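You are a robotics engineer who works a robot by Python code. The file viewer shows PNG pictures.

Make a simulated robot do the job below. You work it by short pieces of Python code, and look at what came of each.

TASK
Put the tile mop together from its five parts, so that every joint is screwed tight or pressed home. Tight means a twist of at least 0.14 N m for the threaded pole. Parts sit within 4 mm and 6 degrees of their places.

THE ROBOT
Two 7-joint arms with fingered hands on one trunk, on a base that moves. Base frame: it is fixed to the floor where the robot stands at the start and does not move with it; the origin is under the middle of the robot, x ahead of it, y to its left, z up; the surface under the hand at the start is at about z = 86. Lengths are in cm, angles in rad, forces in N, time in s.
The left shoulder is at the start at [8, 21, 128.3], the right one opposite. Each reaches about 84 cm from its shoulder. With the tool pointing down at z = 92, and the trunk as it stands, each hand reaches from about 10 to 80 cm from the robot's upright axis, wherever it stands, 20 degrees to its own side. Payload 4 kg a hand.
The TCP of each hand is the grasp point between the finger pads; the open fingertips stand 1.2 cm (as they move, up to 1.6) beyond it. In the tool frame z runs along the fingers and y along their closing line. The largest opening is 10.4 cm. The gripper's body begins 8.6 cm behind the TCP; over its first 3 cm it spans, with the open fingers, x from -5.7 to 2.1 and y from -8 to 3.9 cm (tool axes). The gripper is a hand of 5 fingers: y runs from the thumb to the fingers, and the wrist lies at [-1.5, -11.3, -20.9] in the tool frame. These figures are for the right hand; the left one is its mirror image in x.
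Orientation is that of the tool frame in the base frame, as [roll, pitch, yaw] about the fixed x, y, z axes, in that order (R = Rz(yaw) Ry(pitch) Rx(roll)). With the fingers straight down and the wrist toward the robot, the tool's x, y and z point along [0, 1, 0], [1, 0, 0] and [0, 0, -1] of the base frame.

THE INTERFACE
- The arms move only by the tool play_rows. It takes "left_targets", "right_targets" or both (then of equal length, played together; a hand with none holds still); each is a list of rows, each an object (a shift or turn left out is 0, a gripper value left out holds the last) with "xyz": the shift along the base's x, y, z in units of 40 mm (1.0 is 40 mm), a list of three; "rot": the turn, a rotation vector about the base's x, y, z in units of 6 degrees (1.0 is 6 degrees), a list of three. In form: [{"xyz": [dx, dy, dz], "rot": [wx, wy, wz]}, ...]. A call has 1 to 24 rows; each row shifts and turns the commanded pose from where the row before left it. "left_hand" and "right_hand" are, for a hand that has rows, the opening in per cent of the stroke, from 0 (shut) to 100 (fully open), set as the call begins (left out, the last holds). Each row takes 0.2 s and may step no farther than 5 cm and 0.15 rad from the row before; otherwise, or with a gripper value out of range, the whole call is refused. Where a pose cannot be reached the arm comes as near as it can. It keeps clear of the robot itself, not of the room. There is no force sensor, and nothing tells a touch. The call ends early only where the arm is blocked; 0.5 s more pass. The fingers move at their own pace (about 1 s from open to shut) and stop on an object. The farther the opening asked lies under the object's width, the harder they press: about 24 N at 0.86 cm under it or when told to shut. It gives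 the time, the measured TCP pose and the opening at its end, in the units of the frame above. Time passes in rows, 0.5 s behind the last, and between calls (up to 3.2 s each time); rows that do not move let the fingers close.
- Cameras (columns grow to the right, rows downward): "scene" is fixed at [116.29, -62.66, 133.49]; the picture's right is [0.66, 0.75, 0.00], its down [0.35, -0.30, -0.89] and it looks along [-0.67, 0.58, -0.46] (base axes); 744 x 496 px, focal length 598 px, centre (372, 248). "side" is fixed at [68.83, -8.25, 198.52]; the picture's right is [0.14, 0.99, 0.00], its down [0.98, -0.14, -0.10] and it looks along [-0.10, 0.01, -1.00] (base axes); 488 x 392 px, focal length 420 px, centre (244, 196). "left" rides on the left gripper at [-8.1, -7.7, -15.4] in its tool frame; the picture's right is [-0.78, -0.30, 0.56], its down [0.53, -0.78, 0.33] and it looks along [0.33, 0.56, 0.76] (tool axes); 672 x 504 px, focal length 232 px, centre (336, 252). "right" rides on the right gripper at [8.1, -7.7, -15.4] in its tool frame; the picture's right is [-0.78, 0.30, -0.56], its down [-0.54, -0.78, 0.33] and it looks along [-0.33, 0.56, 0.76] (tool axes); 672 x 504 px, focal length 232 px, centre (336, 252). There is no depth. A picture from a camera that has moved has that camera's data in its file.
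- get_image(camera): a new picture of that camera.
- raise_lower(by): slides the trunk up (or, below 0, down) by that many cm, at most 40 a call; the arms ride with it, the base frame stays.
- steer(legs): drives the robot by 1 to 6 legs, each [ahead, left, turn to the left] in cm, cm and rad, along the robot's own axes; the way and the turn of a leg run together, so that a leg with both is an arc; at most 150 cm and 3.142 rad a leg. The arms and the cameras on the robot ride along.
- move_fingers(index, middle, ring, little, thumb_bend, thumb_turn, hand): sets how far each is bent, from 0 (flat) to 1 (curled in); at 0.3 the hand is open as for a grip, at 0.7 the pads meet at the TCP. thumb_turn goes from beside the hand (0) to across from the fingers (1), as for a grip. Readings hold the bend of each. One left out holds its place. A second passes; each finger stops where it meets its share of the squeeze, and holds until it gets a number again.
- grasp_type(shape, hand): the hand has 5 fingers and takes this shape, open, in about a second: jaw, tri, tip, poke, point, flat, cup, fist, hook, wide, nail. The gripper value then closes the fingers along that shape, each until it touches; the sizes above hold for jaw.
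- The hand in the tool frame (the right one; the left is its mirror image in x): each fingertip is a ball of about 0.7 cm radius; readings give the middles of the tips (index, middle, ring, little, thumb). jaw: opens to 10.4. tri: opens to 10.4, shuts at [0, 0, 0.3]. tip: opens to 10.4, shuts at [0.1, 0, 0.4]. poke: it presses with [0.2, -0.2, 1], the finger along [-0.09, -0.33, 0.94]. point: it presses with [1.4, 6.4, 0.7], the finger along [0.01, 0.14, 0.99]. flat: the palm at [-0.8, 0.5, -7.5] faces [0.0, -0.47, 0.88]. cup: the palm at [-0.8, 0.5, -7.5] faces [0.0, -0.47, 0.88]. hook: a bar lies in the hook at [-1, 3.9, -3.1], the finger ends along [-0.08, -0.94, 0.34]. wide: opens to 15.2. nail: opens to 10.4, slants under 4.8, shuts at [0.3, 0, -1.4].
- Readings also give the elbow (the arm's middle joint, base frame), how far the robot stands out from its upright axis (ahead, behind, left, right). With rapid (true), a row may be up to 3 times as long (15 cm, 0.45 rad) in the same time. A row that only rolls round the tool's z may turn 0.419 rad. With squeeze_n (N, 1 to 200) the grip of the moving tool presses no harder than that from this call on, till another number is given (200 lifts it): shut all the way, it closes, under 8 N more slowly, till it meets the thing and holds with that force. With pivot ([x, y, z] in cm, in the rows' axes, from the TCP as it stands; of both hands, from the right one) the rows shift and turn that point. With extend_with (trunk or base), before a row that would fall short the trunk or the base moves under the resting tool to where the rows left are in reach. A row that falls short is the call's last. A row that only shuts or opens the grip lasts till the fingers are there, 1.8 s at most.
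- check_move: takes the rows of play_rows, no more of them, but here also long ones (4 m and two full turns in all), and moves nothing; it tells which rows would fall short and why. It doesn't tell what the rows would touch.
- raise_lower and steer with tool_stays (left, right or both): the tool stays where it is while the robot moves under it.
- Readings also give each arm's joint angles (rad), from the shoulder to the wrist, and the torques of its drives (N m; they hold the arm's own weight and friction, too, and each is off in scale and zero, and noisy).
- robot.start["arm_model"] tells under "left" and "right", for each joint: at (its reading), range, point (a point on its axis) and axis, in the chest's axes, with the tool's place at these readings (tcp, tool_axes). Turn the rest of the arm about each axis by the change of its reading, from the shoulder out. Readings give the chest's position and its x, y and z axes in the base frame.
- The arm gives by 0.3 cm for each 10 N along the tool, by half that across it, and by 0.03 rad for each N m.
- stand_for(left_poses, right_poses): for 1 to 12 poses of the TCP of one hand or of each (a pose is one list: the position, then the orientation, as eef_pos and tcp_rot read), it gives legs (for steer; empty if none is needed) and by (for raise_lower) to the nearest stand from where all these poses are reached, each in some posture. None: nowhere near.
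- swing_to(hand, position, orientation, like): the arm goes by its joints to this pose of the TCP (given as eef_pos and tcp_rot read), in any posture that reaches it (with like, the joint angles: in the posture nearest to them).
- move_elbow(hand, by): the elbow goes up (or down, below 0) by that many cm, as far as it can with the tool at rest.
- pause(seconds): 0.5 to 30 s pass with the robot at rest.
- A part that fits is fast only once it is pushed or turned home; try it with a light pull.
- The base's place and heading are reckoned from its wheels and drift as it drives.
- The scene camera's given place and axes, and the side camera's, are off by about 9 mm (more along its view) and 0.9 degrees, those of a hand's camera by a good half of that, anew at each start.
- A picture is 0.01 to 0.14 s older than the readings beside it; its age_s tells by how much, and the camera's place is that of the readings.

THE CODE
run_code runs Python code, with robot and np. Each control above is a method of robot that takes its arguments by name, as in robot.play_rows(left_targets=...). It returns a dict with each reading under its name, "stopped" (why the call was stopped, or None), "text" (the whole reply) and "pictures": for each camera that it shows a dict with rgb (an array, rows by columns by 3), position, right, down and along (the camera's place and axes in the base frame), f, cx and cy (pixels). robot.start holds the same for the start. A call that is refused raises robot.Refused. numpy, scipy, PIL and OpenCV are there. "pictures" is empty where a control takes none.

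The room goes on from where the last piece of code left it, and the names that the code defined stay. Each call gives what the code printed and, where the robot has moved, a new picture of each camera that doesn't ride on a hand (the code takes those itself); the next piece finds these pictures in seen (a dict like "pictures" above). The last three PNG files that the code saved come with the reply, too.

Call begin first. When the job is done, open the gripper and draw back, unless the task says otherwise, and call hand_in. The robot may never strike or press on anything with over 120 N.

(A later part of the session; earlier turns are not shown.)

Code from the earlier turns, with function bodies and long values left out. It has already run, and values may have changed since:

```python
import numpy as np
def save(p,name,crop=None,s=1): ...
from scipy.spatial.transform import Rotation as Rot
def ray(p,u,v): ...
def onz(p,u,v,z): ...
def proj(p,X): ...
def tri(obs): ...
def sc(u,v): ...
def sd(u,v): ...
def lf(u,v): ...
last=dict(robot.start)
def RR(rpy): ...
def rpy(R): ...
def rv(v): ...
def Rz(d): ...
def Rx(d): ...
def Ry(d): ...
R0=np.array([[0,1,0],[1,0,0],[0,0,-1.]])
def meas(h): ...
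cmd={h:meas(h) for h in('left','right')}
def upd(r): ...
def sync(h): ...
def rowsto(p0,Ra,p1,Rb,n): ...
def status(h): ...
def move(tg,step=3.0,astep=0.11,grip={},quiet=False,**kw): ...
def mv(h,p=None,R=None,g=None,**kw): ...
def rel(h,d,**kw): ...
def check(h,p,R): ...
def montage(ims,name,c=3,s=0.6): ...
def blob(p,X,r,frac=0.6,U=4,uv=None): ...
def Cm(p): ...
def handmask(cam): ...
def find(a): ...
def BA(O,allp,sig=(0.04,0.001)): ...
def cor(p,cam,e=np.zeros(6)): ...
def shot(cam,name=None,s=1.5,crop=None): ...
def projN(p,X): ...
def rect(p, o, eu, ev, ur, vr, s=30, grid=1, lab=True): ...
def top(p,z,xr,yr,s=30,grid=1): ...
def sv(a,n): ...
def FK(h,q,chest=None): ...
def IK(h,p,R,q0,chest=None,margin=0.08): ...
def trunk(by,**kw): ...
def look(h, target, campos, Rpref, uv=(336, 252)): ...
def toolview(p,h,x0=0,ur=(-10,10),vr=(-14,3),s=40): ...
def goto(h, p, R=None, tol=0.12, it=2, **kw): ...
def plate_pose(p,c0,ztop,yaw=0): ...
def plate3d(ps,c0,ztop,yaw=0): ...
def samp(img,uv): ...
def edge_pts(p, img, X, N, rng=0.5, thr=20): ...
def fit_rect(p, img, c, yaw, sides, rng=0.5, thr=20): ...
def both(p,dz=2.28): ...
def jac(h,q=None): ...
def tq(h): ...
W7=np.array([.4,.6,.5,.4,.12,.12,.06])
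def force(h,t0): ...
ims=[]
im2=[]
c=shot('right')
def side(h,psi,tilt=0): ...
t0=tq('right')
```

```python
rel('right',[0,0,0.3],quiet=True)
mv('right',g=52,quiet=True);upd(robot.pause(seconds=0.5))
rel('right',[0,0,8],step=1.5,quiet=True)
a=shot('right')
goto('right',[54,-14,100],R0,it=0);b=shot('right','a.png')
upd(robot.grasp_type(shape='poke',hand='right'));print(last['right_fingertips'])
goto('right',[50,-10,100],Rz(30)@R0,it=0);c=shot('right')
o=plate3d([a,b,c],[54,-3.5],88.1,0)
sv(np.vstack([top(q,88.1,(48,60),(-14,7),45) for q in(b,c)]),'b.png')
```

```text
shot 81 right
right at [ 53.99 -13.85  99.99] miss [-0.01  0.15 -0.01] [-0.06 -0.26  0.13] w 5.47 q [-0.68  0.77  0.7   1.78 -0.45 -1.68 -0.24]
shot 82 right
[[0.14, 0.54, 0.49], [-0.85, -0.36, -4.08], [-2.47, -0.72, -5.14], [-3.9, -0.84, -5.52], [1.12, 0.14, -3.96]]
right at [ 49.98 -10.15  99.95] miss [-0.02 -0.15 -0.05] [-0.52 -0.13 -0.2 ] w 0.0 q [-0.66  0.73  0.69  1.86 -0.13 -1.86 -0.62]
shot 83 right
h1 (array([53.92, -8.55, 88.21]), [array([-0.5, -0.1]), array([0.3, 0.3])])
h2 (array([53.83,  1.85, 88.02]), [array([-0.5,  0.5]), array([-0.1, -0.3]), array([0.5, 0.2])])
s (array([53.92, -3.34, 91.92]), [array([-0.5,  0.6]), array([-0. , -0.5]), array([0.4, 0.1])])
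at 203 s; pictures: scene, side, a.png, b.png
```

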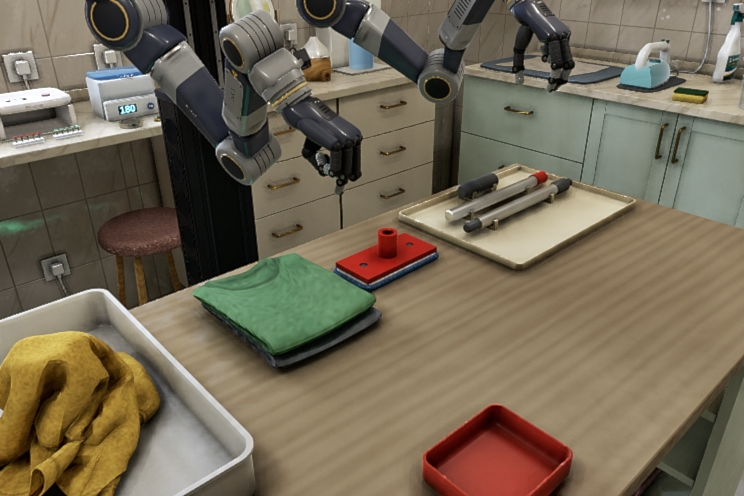

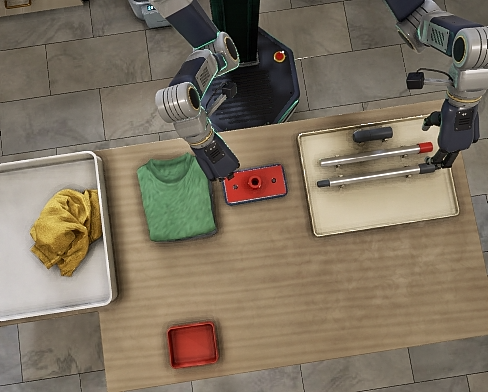

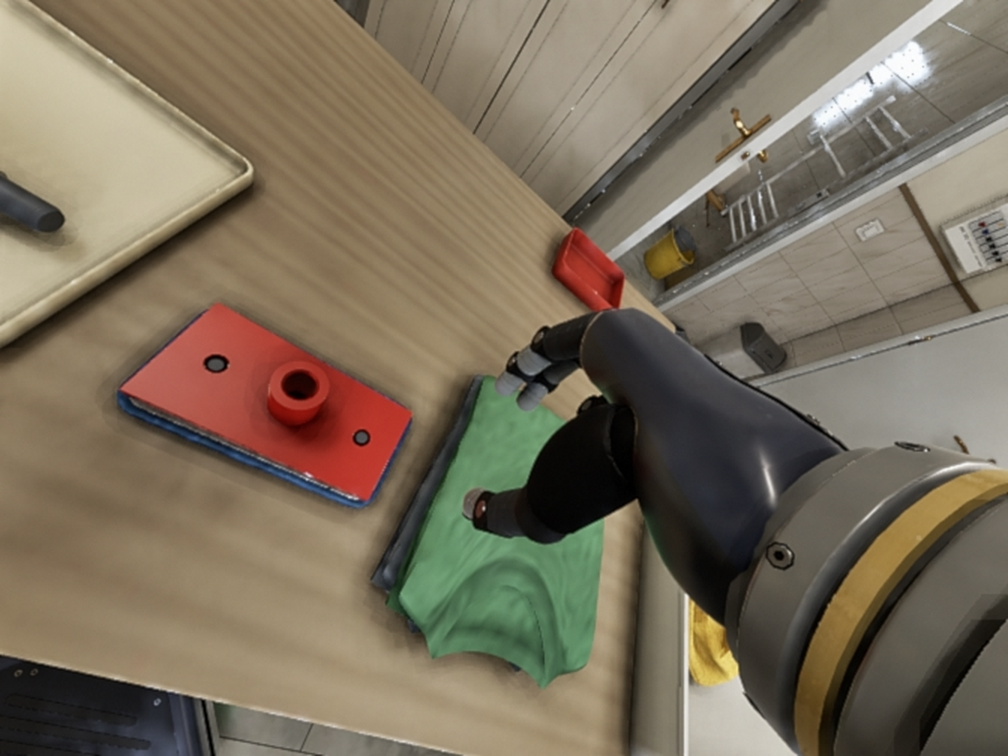

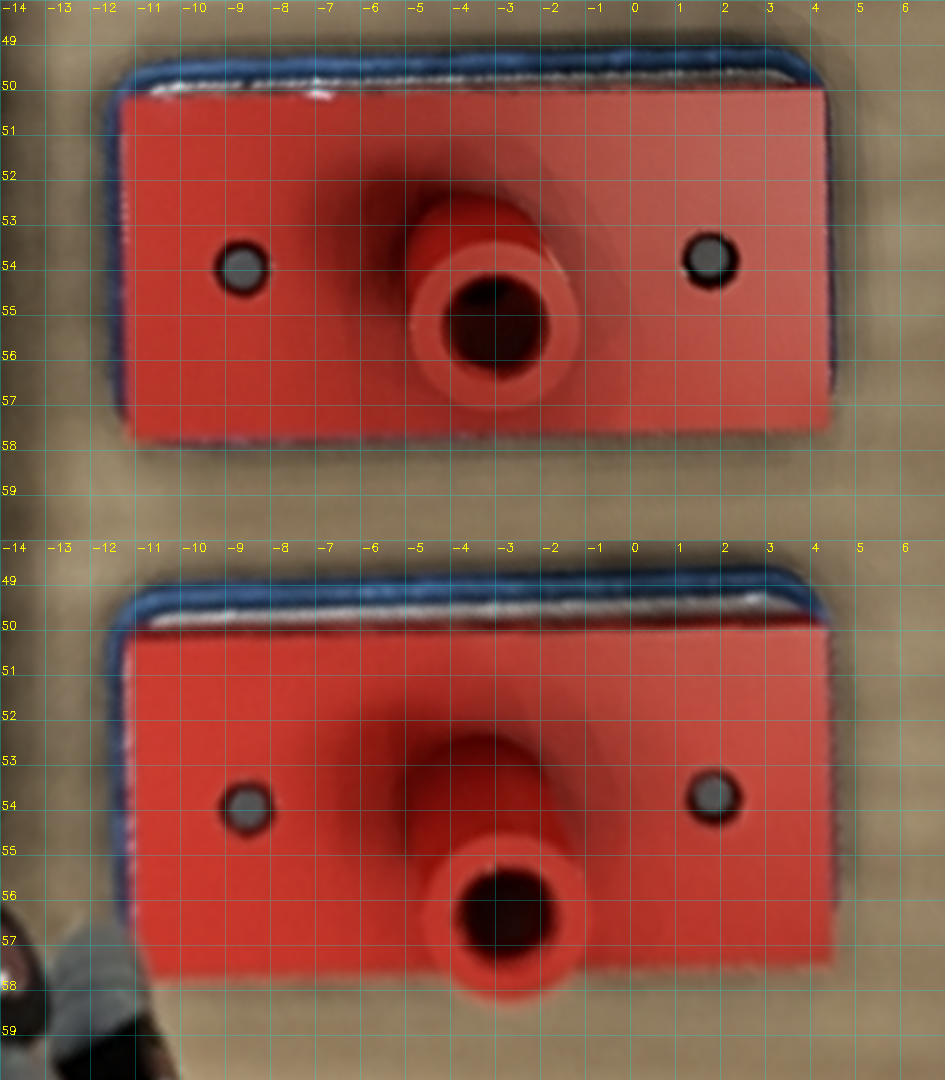

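```python
def press(h,d,Fmax,maxtravel,stp=0.35,t0=None,cb=None):
    d=np.array(d,float);t0=tq(h) if t0 is None else t0;tr=0
    while tr<maxtravel-1e-6:
        if not rel(h,d*stp,step=0.2,quiet=True): return None
        tr+=stp;F_=force(h,t0);print('  %.2f'%tr,meas(h)[0],'F',F_,last[h+'_grip_width'])
        if cb: cb()
        if F_@d>Fmax or np.linalg.norm(F_)>Fmax*1.3: break
    return tr
goto('right',[53.4,-10.0,94],R0,it=0)
goto('right',[53.4,-10.0,89.7],R0,it=0,step=1)
ims=[shot('right')['rgb'][200:400,180:400]]
tr=press('right',[0,0,-1],38,3.2,0.4)
ims.append(shot('right')['rgb'][200:400,180:400]);print(last['right_fingertips'])
rel('right',[0,0,tr+1],step=0.6)
ims.append(shot('right')['rgb'][200:400,180:400])
montage(ims,'a.png',3,2.2)
```

```text
right at [53.46 -9.95 94.07] miss [0.06 0.05 0.07] [ 0.06  0.09 -0.22] w 0.0 q [-0.82  0.61  0.74  1.73 -0.43 -1.51 -0.08]
right at [ 53.3  -10.05  89.73] miss [-0.1  -0.05  0.03] [-0.   -0.02 -0.22] w 0.0 q [-0.85  0.52  0.76  1.69 -0.37 -1.4  -0.03]
shot 84 right
  0.40 [53.3  -9.99 89.29] F [-0.14 -0.19  0.99] 0.0
  0.80 [53.44 -9.86 89.25] F [ 0.69 -1.08 -5.74] 0.0
  1.20 [53.4  -9.97 89.09] F [  1.22  -0.21 -12.29] 0.0
  1.60 [ 53.42 -10.    89.03] F [  3.62   0.91 -19.83] 0.0
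  2.00 [53.39 -9.99 89.05] F [  6.56   0.65 -29.06] 0.0
  2.40 [ 53.44 -10.    89.03] F [  8.48   1.44 -36.43] 0.0
  2.80 [53.68 -9.93 89.01] F [ 10.5    2.7  -49.02] 0.0
shot 85 right
[[0.43, -0.21, 0.25], [-0.89, -0.44, -4.67], [-2.5, -0.73, -5.42], [-3.84, -0.89, -6.28], [0.61, -0.37, -4.07]]
right pos [ 53.33 -10.03  90.75] err [-0.65 -0.3   0.07] roterr [0.02 0.14 0.09] w 0.0 q [-0.85  0.54  0.77  1.7  -0.39 -1.42 -0.04] tq [-0.1  14.19 -2.57  6.11  0.01  0.59  0.18]
shot 86 right
at 215 s; pictures: scene, side, a.png
```

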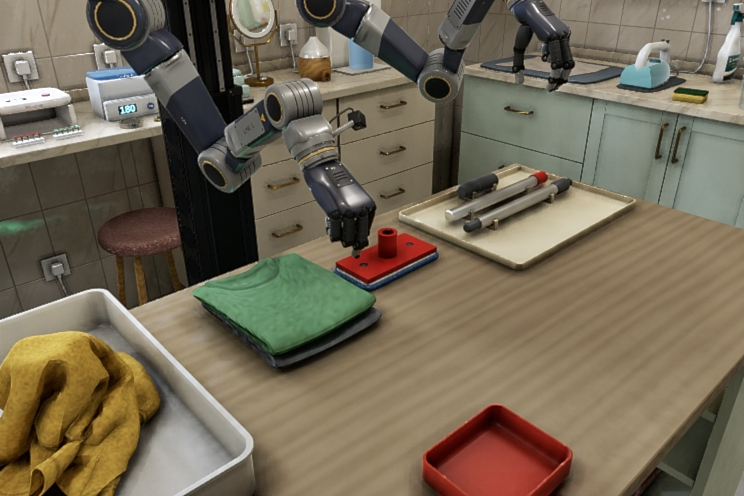

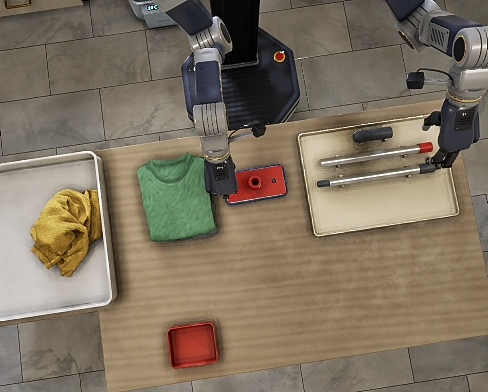

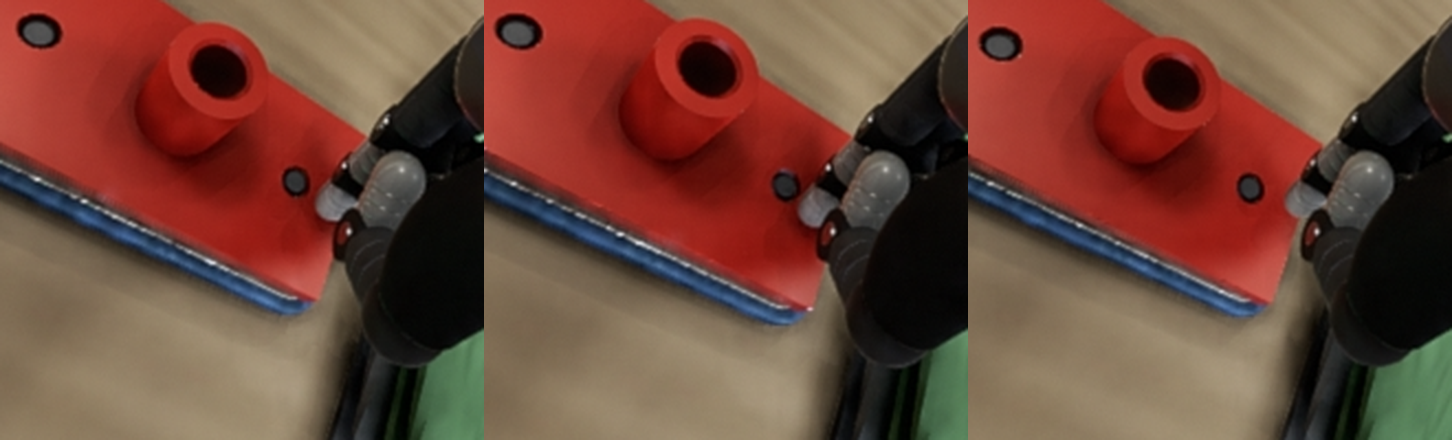

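```python
goto('right',[53,-12,100],R0,it=0)
goto('right',[54,-30,108],R0,it=0)
upd(robot.grasp_type(shape='poke',hand='left'))
goto('left',[54,6,102],R0,it=0);print(last['left_fingertips'],last['left_elbow'])
goto('left',[53.7,3.35,94],R0,it=1);print(last['left_fingertips'])
goto('left',[53.7,3.35,89.7],R0,it=0,step=1)
ims=[shot('left')['rgb'][200:400,272:492]]
tr=press('left',[0,0,-1],36,3.0,0.4)
ims.append(shot('left')['rgb'][200:400,272:492]);print(last['left_fingertips'])
rel('left',[0,0,tr+1],step=0.6)
ims.append(shot('left')['rgb'][200:400,272:492])
montage(ims,'a.png',3,2.2)
```

```text
right at [ 53.01 -11.89 100.04] miss [0.01 0.11 0.04] [-0.11  0.09 -0.16] w 0.0 q [-0.74  0.76  0.7   1.8  -0.49 -1.69 -0.2 ]
right at [ 53.95 -30.19 108.18] miss [-0.05 -0.19  0.18] [ 0.    0.09 -0.05] w 0.0 q [-0.22  1.07  0.71  1.7  -0.41 -1.93 -0.66]
left at [ 53.88   6.02 102.12] miss [-0.12  0.02  0.12] [-0.17  0.26  0.18] w 0.01 q [ 0.2   0.94 -0.81  1.69  0.31 -1.8   0.72]
[[-0.2, -0.04, 0.29], [0.83, -0.35, -4.69], [2.58, -0.67, -5.52], [3.6, -0.93, -6.05], [-0.6, -0.3, -4.02]] [30.52, 27.13, 103.53]
left at [53.5   3.48 93.99] miss [-0.2   0.13 -0.01] [ 0.23  0.09 -0.27] w 0.01 q [ 0.2   0.77 -0.93  1.63  0.17 -1.61  0.78]
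[[-0.2, -0.04, 0.29], [0.83, -0.35, -4.69], [2.58, -0.67, -5.52], [3.6, -0.93, -6.05], [-0.6, -0.3, -4.02]]
left at [53.64  3.59 89.58] miss [-0.06  0.24 -0.12] [ 0.23  0.09 -0.27] w 0.01 q [ 0.22  0.67 -0.97  1.59  0.11 -1.5   0.78]
shot 87 left
  0.40 [53.55  3.59 89.21] F [-0.39  0.19 -0.77] 0.01
  0.80 [53.56  3.63 89.23] F [-1.06 -0.07 -6.77] 0.01
  1.20 [53.63  3.57 89.1 ] F [  0.56  -1.1  -14.31] 0.01
  1.60 [53.6   3.56 89.07] F [ -0.68  -1.38 -19.87] 0.01
  2.00 [53.67  3.6  89.04] F [  1.82  -0.62 -27.42] 0.01
  2.40 [53.71  3.61 89.03] F [  2.68  -2.18 -33.36] 0.01
  2.80 [53.7   3.6  89.03] F [  3.31  -2.87 -39.21] 0.01
shot 88 left
[[-0.27, -0.29, 0.21], [0.83, -0.35, -4.69], [2.58, -0.67, -5.52], [3.6, -0.93, -6.05], [-0.62, -0.37, -4.09]]
left pos [53.69  3.42 90.55] err [-0.19 -0.26  0.26] roterr [ 0.37  0.07 -0.36] w 0.01 q [ 0.22  0.69 -0.96  1.6   0.12 -1.52  0.78] tq [ 0.48 10.13  2.6   5.19 -0.58  0.58 -0.03]
shot 89 left
at 235 s; pictures: scene, side, a.png
```

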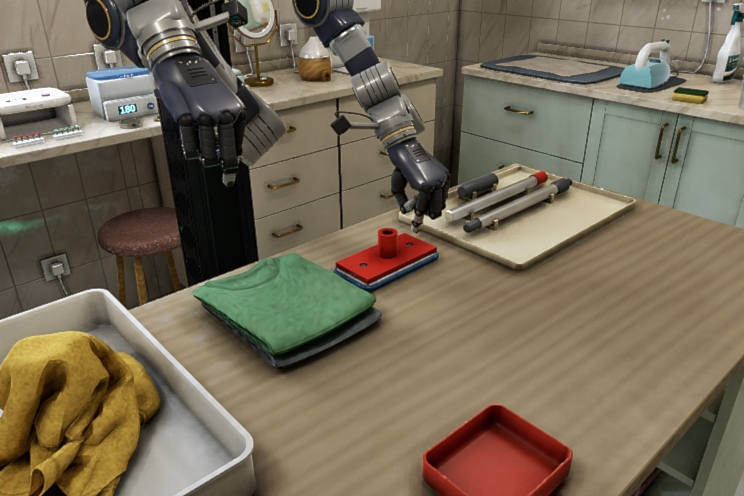

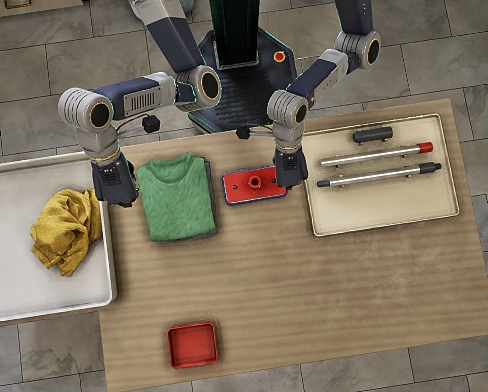

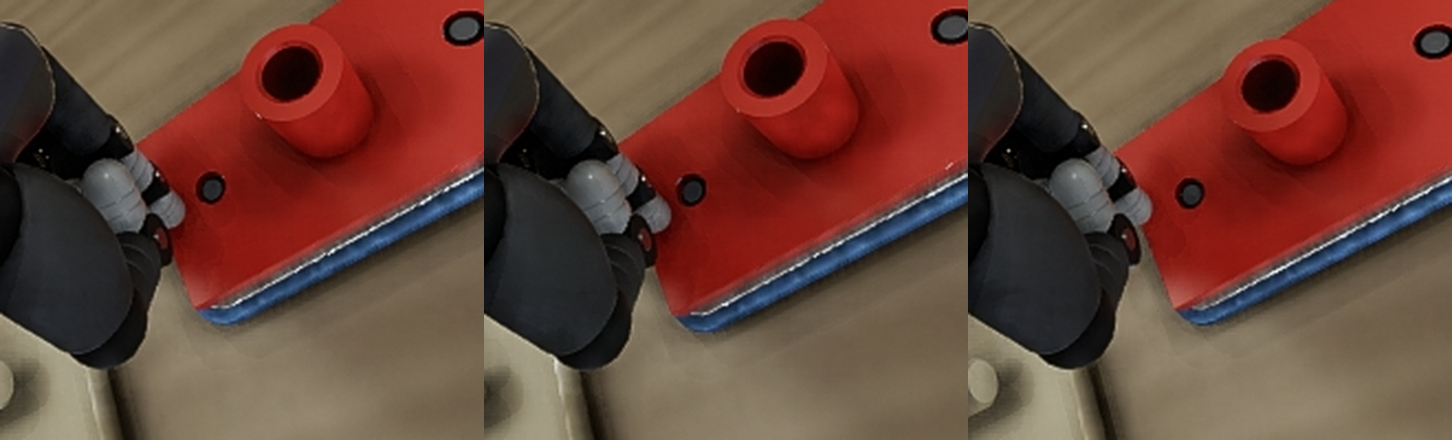

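```python
goto('left',[54,5,100],R0,it=0)
goto('left',[56.55,29,102],R0,it=0)
upd(robot.grasp_type(shape='jaw',hand='left'));upd(robot.grasp_type(shape='jaw',hand='right'))
trunk(7,tool_stays='both')
goto('left',[56.55,29,94],R0,it=1,g=36);print(last['left_fingertips'])
p=shot('left','a.png')
sv(top(p,88.4,(48,62),(10,48),32),'b.png')
def checkpath(h,poses):
    rows=[];a=cmd[h]
    for p_,R_ in poses:
        rows+=rowsto(*a,np.array(p_,float),R_,max(1,24//len(poses)));a=(np.array(p_,float),R_)
    return robot.check_move(**{h+'_targets':rows})['text']
for psi in(0,-20,15):
    print(psi,checkpath('left',[([56,25,112],R0),([58,12,116],side('right',psi)),([53.9,-3.4,110],side('right',psi)),([53.9,-3.4,104],side('right',psi))])[:300])
```

```text
left at [53.82  5.11 99.8 ] miss [-0.18  0.11 -0.2 ] [ 0.23 -0.09 -0.39] w 0.01 q [ 0.19  0.89 -0.84  1.68  0.27 -1.75  0.73]
left at [ 56.27  29.48 102.05] miss [-0.28  0.48  0.05] [ 0.23  0.03 -0.39] w 0.01 q [ 0.72  0.88 -0.65  1.65  0.55 -1.66  0.15]
left pos [ 56.42  29.29 101.99] err [-0.31 -0.04  0.4 ] roterr [ 0.32  0.07 -0.36] w 10.41 q [ 0.77  0.72 -0.73  1.62  0.47 -1.49  0.1 ] tq [-0.29 11.04  2.55  4.77 -0.16  0.94  0.03]
right pos [ 54.   -30.13 108.18] err [-0.58 -0.4   0.2 ] roterr [0.14 0.14 0.2 ] w 9.58 q [-0.29  0.9   0.82  1.73 -0.33 -1.77 -0.67] tq [ 0.39 17.32 -3.97  4.59  0.4   0.46  0.07]
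[0.39, 0.12, 129.13] [20.49, 34.72, 105.84] [29.56, -13.15, 109.05]
left at [56.51 29.06 93.93] miss [-0.04  0.06 -0.07] [-0.17 -0.26  0.07] w 3.81 q [ 0.79  0.56 -0.76  1.53  0.38 -1.27  0.04]
[[-0.57, 2.58, 0.35], [1.12, 2.58, 0.45], [2.8, 2.61, 0.05], [4.27, 2.86, -1.24], [0.06, -2.76, 0.33]]
shot 90 left
0 every row is in reach
left fingertips at the last pose, as now bent (base frame): [[53.8, -6.0, 103.9], [53.8, -6.0, 105.6], [53.4, -6.0, 107.3], [52.2, -6.2, 108.7], [53.7, -0.7, 104.5]]
-20 every row is in reach
left fingertips at the last pose, as now bent (base frame): [[52.9, -6.0, 103.9], [52.9, -6.0, 105.6], [52.5, -5.9, 107.3], [51.3, -5.7, 108.7], [54.6, -1.0, 104.5]]
15 every row is in reach
left fingertips at the last pose, as now bent (base frame): [[54.5, -5.8, 103.9], [54.5, -5.8, 105.6], [54.1, -5.9, 107.3], [53.0, -6.5, 108.7], [53.0, -0.7, 104.5]]
at 246 s; pictures: scene, side, a.png, b.png
```

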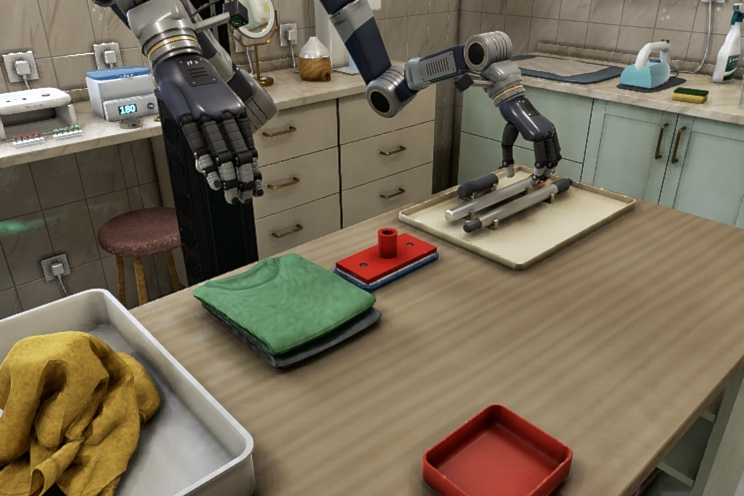

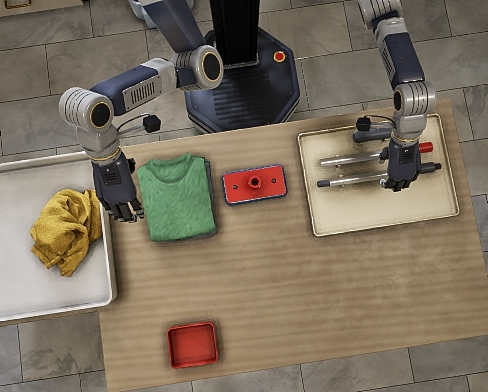

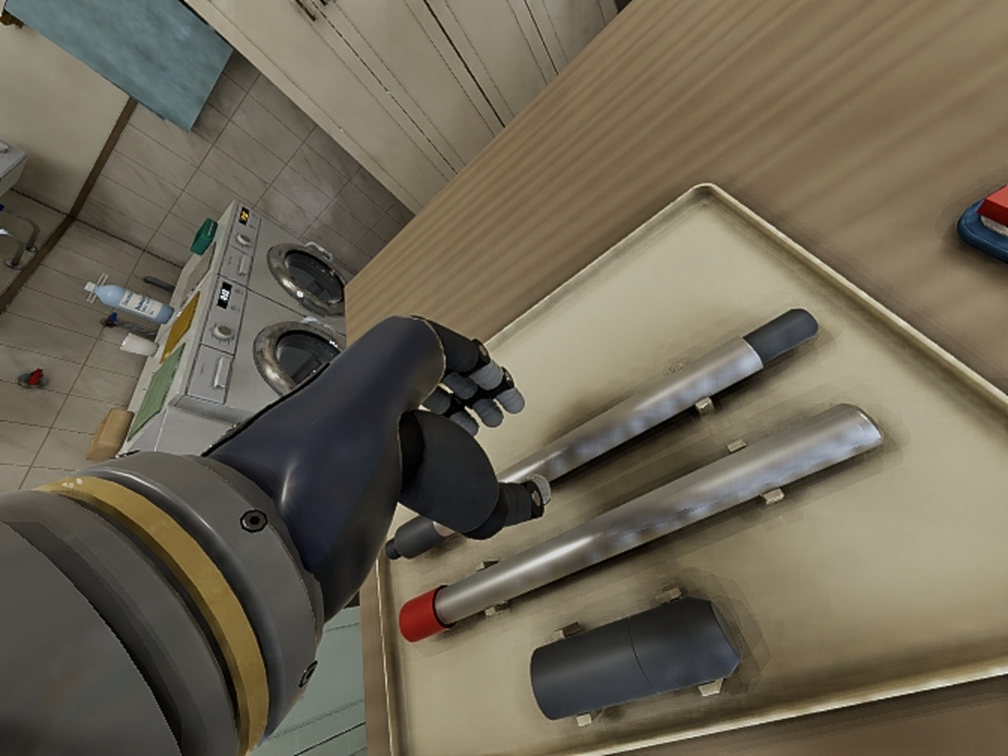

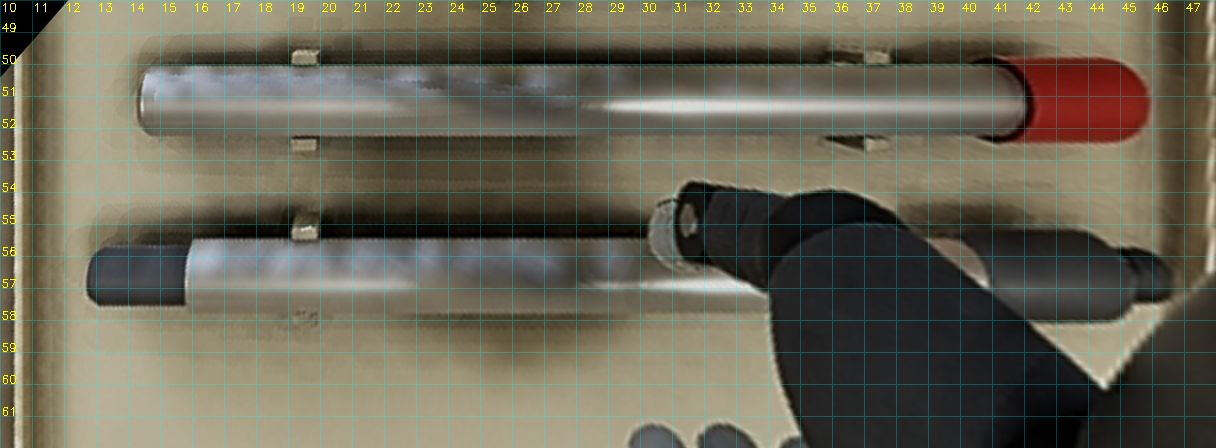

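```python
goto('left',[56.65,29,90.5],R0,it=0,step=1)
goto('left',[56.65,29,88.6],R0,it=0,step=0.6)
ims=[shot('left')['rgb'][130:400,260:640]]
mv('left',g=0,squeeze_n=6);print(last['left_fingertips'])
mv('left',g=0,squeeze_n=24);upd(robot.pause(seconds=0.5));print(last['left_fingertips'],last['left_grip_width'])
ims.append(shot('left')['rgb'][130:400,260:640])
if last['left_grip_width']>1.4:
    rel('left',[0,0,4],step=0.8);print(last['left_fingertips'])
    ims.append(shot('left')['rgb'][130:400,260:640])
montage(ims,'a.png',2,1.8)
```

```text
left at [56.6  29.   90.45] miss [-0.05  0.   -0.05] [-0.17 -0.21  0.07] w 3.81 q [ 0.81  0.51 -0.8   1.46  0.36 -1.16  0.02]
left at [56.76 29.02 88.6 ] miss [0.11 0.02 0.  ] [-0.17 -0.21  0.07] w 3.81 q [ 0.81  0.49 -0.8   1.42  0.35 -1.11  0.  ]
shot 91 left
left pos [56.77 29.04 88.61] err [-0.29  0.02  0.52] roterr [ 0.26 -0.08 -0.27] w 1.92 q [ 0.81  0.48 -0.8   1.42  0.35 -1.11  0.  ] tq [ 0.11  9.42  1.8   5.97  0.13  0.4  -0.01]
[[-0.6, 1.65, 0.36], [1.06, 1.62, 0.39], [2.84, 1.6, 0.0], [4.34, 1.21, -1.2], [0.03, -1.78, 0.38]]
left pos [56.74 29.04 88.62] err [-0.32  0.02  0.53] roterr [ 0.15 -0.08 -0.39] w 1.64 q [ 0.81  0.48 -0.8   1.42  0.35 -1.11  0.  ] tq [0.12 9.56 1.78 5.95 0.06 0.55 0.06]
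[[-0.51, 1.47, 0.36], [1.05, 1.44, 0.4], [2.72, 1.62, 0.0], [4.34, 1.21, -1.2], [0.01, -1.53, 0.35]] 1.52
shot 92 left
left pos [56.67 28.97 92.41] err [-0.39 -0.05  0.32] roterr [ 0.03 -0.08 -0.21] w 1.47 q [ 0.8   0.54 -0.78  1.5   0.37 -1.22  0.03] tq [-0.09 10.3   2.08  6.15 -0.01  0.97 -0.04]
[[-0.51, 1.47, 0.36], [1.05, 1.44, 0.4], [2.81, 1.44, -0.03], [4.34, 1.21, -1.2], [-0.03, -1.7, 0.3]]
shot 93 left
at 256 s; pictures: scene, side, a.png
```

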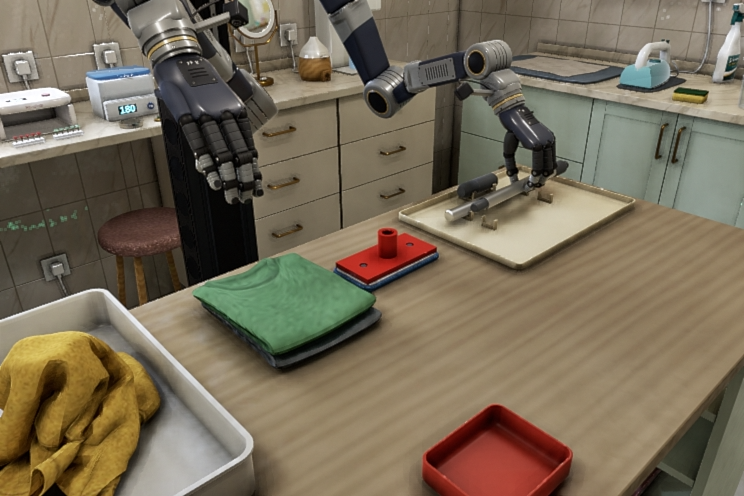

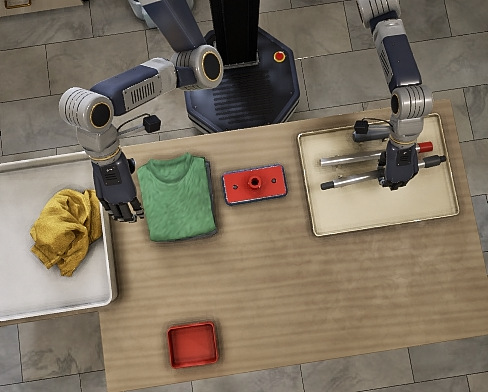

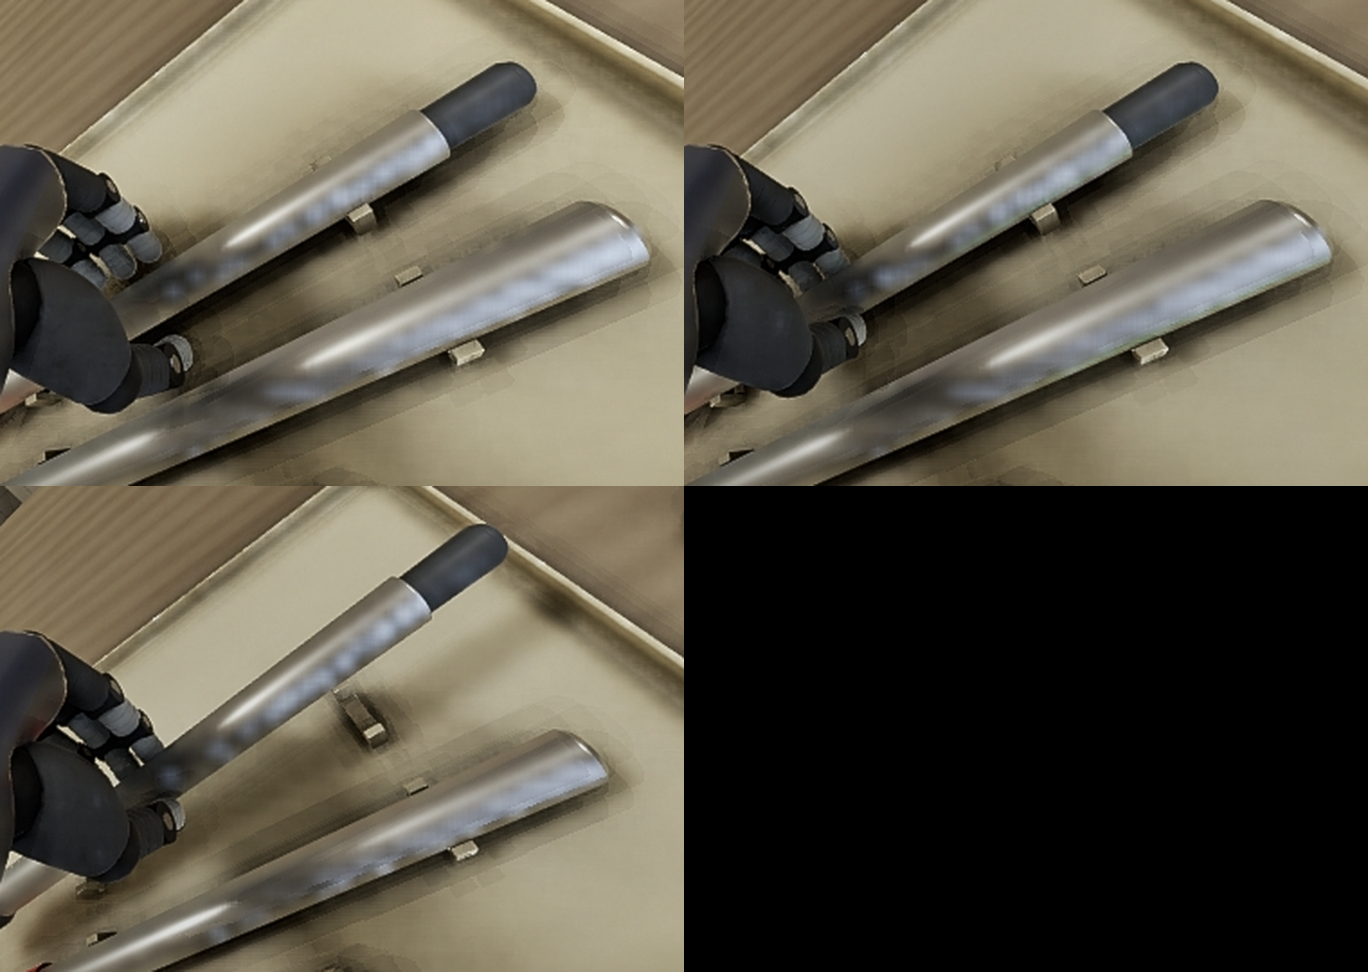

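```python
ims=[]
for i in range(2):
    upd(robot.pause(seconds=2));print(last['left_fingertips'],last['left_grip_width'],last['left_bend'])
    ims.append(shot('left')['rgb'][130:400,260:640])
montage(ims,'a.png',2,1.8)
```

```text
[[-0.51, 1.47, 0.36], [1.05, 1.44, 0.4], [2.71, 1.38, -0.02], [4.34, 1.21, -1.2], [-0.03, -1.5, 0.3]] 1.45 [0.64, 0.64, 0.65, 0.68, 0.63, 1.0]
shot 94 left
[[-0.51, 1.47, 0.36], [1.05, 1.44, 0.4], [2.71, 1.38, -0.02], [4.34, 1.21, -1.2], [-0.03, -1.5, 0.3]] 1.45 [0.64, 0.64, 0.65, 0.68, 0.63, 1.0]
shot 95 left
at 262 s; pictures: scene, side, a.png
```

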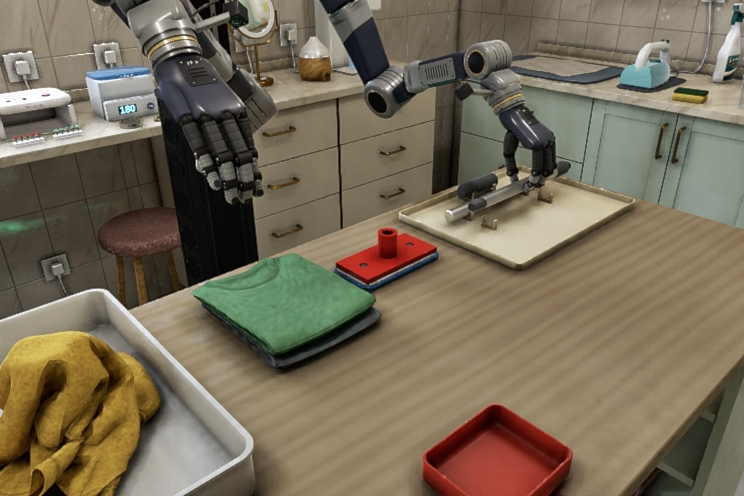

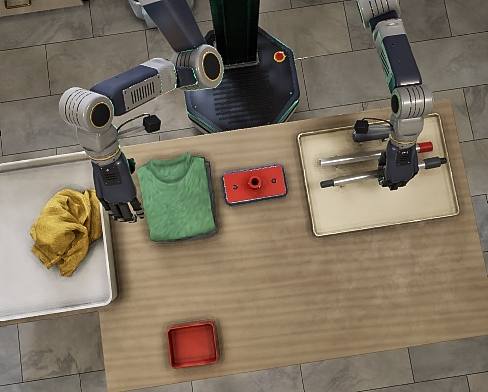

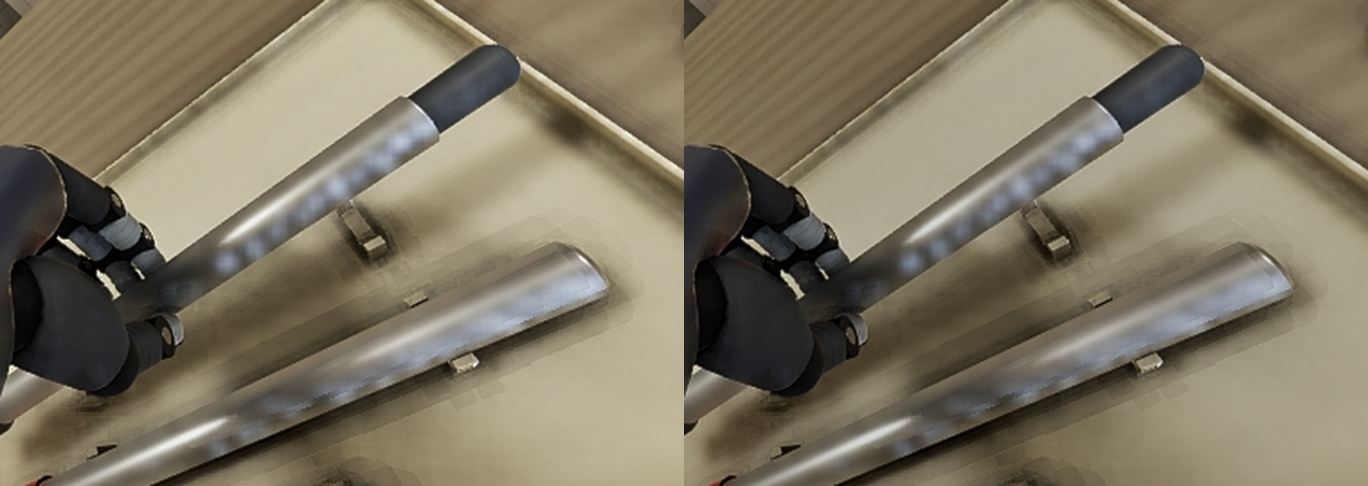

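```python
goto('left',[56,25,112],R0,it=0,step=2.5)
RS=side('right',0)
goto('left',[57,12,117],RS,it=0,astep=0.08)
print(last['left_elbow'])
goto('left',[53.9,-3.4,114],RS,it=0,step=2);print(last['left_elbow'],last['left_fingertips'])
a=shot('left','a.png')
pr,Rr=look('right',[53.9,-3.4,99],np.array([50,-25,112.]),Rx(45)@R0,(200,200))
print(pr,Rr.T,check('right',pr,Rr))
```

```text
left at [ 56.02  25.07 111.79] miss [ 0.02  0.07 -0.21] [-0.29 -0.15  0.07] w 1.45 q [ 0.63  0.95 -0.66  1.69  0.54 -1.74  0.29]
left at [ 56.99  12.16 116.95] miss [-0.01  0.16 -0.05] [-0.28 -0.42  0.37] w 1.45 q [ 1.19  0.96 -1.64  1.97  0.34 -0.2  -0.93]
[15.49, 45.15, 112.39]
left at [ 53.81  -3.3  113.94] miss [-0.09  0.1  -0.06] [-0.28 -0.42  0.42] w 1.48 q [ 0.62  0.45 -1.37  1.92 -0.18 -0.48 -0.97]
[16.98, 30.11, 101.82] [[-0.59, 1.53, 0.39], [1.17, 1.36, 0.28], [2.76, 1.29, -0.03], [4.34, 1.21, -1.2], [0.06, -1.65, 0.22]]
shot 96 left
[ 53.12 -17.81  94.25] [[-0.08  0.69  0.72]
 [ 0.94  0.29 -0.17]
 [-0.32  0.66 -0.68]] every row is in reach
right fingertips at the last pose, as now bent (base frame): [[57.7, -15.9, 93.7], [58.0, -16.9, 92.3], [58.4, -18.3, 91.4], [58.8, -20.7, 91.6], [46.9, -19.8, 95.3]]
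at 276 s; pictures: scene, side, a.png
```

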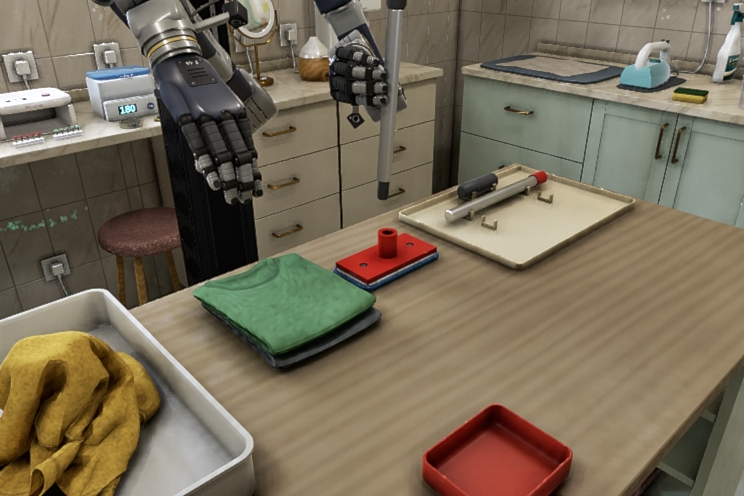

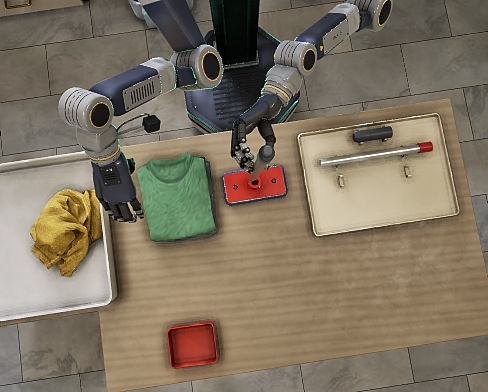

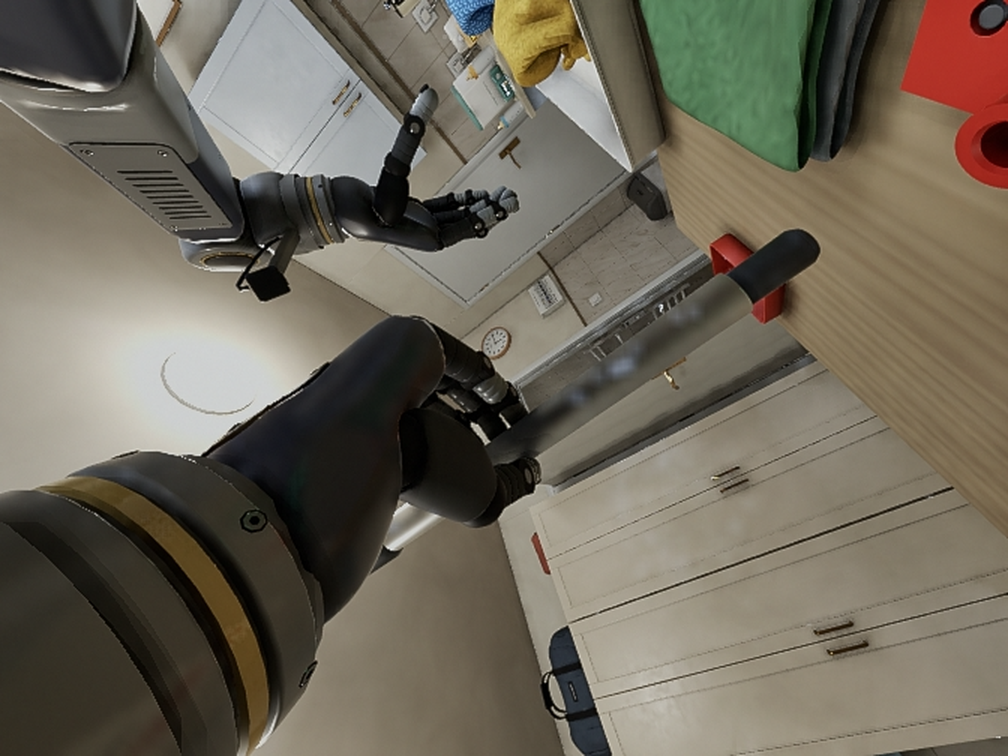

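```python
RH=side('right',70)
print(checkpath('right',[([58,-24,108],RH),([59,-17,101],RH)])[:200])
goto('right',[58,-24,108],RH,it=0,g=50);print(last['right_elbow'])
goto('right',[59,-17,101],RH,it=0);print(last['right_elbow'])
a=shot('left');b=shot('right','a.png')
def sideview(p,c,zr,w=3,s=40,grid=1,u=(0,0,1)):
    # plane through the axis (point c, direction u) facing the camera; v runs down along the axis
    c=np.array(c,float);u=np.array(u,float);d=c-p['position'];d-=u*(d@u);d/=np.linalg.norm(d);e=np.cross(d,u)
    o=c-u*c[2]/u[2]
    return rect(p,o,e,-u/u[2],(-w,w),(-zr[1],-zr[0]),s,grid),e
def views(ps,c,zr,name,**kw):
    r=[sideview(p,c,zr,**kw) for p in ps];sv(np.hstack([x[0] for x in r]),name);print('right axes',[x[1] for x in r])
views([a,b,shot('scene')],[53.9,-3.4,100],(86,120),'b.png',w=4,s=32)
```

```text
every row is in reach
right fingertips at the last pose, as now bent (base frame): [[63.9, -19.0, 101.8], [64.1, -19.0, 100.1], [64.0, -19.4, 98.4], [63.0, -21.0, 96.9], [52.9, -15.2, 101.2]]
right at [ 57.91 -24.1  108.09] miss [-0.09 -0.1   0.09] [-0.09 -0.05 -0.19] w 5.14 q [-0.29  1.04  1.81  1.4   0.43 -1.81 -0.31]
[32.46, -11.83, 114.73]
right at [ 58.98 -17.03 101.4 ] miss [-0.02 -0.03  0.4 ] [-0.15 -0.16 -0.08] w 5.14 q [-0.47  0.97  1.96  1.29  0.5  -1.65 -0.48]
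[29.51, -8.02, 113.1]
shot 97 left
shot 98 right
shot 99 scene
right axes [array([-0.43, -0.9 ,  0.  ]), array([ 0.96, -0.29,  0.  ]), array([ 0.69,  0.72, -0.  ])]
at 284 s; pictures: scene, side, a.png, b.png
```

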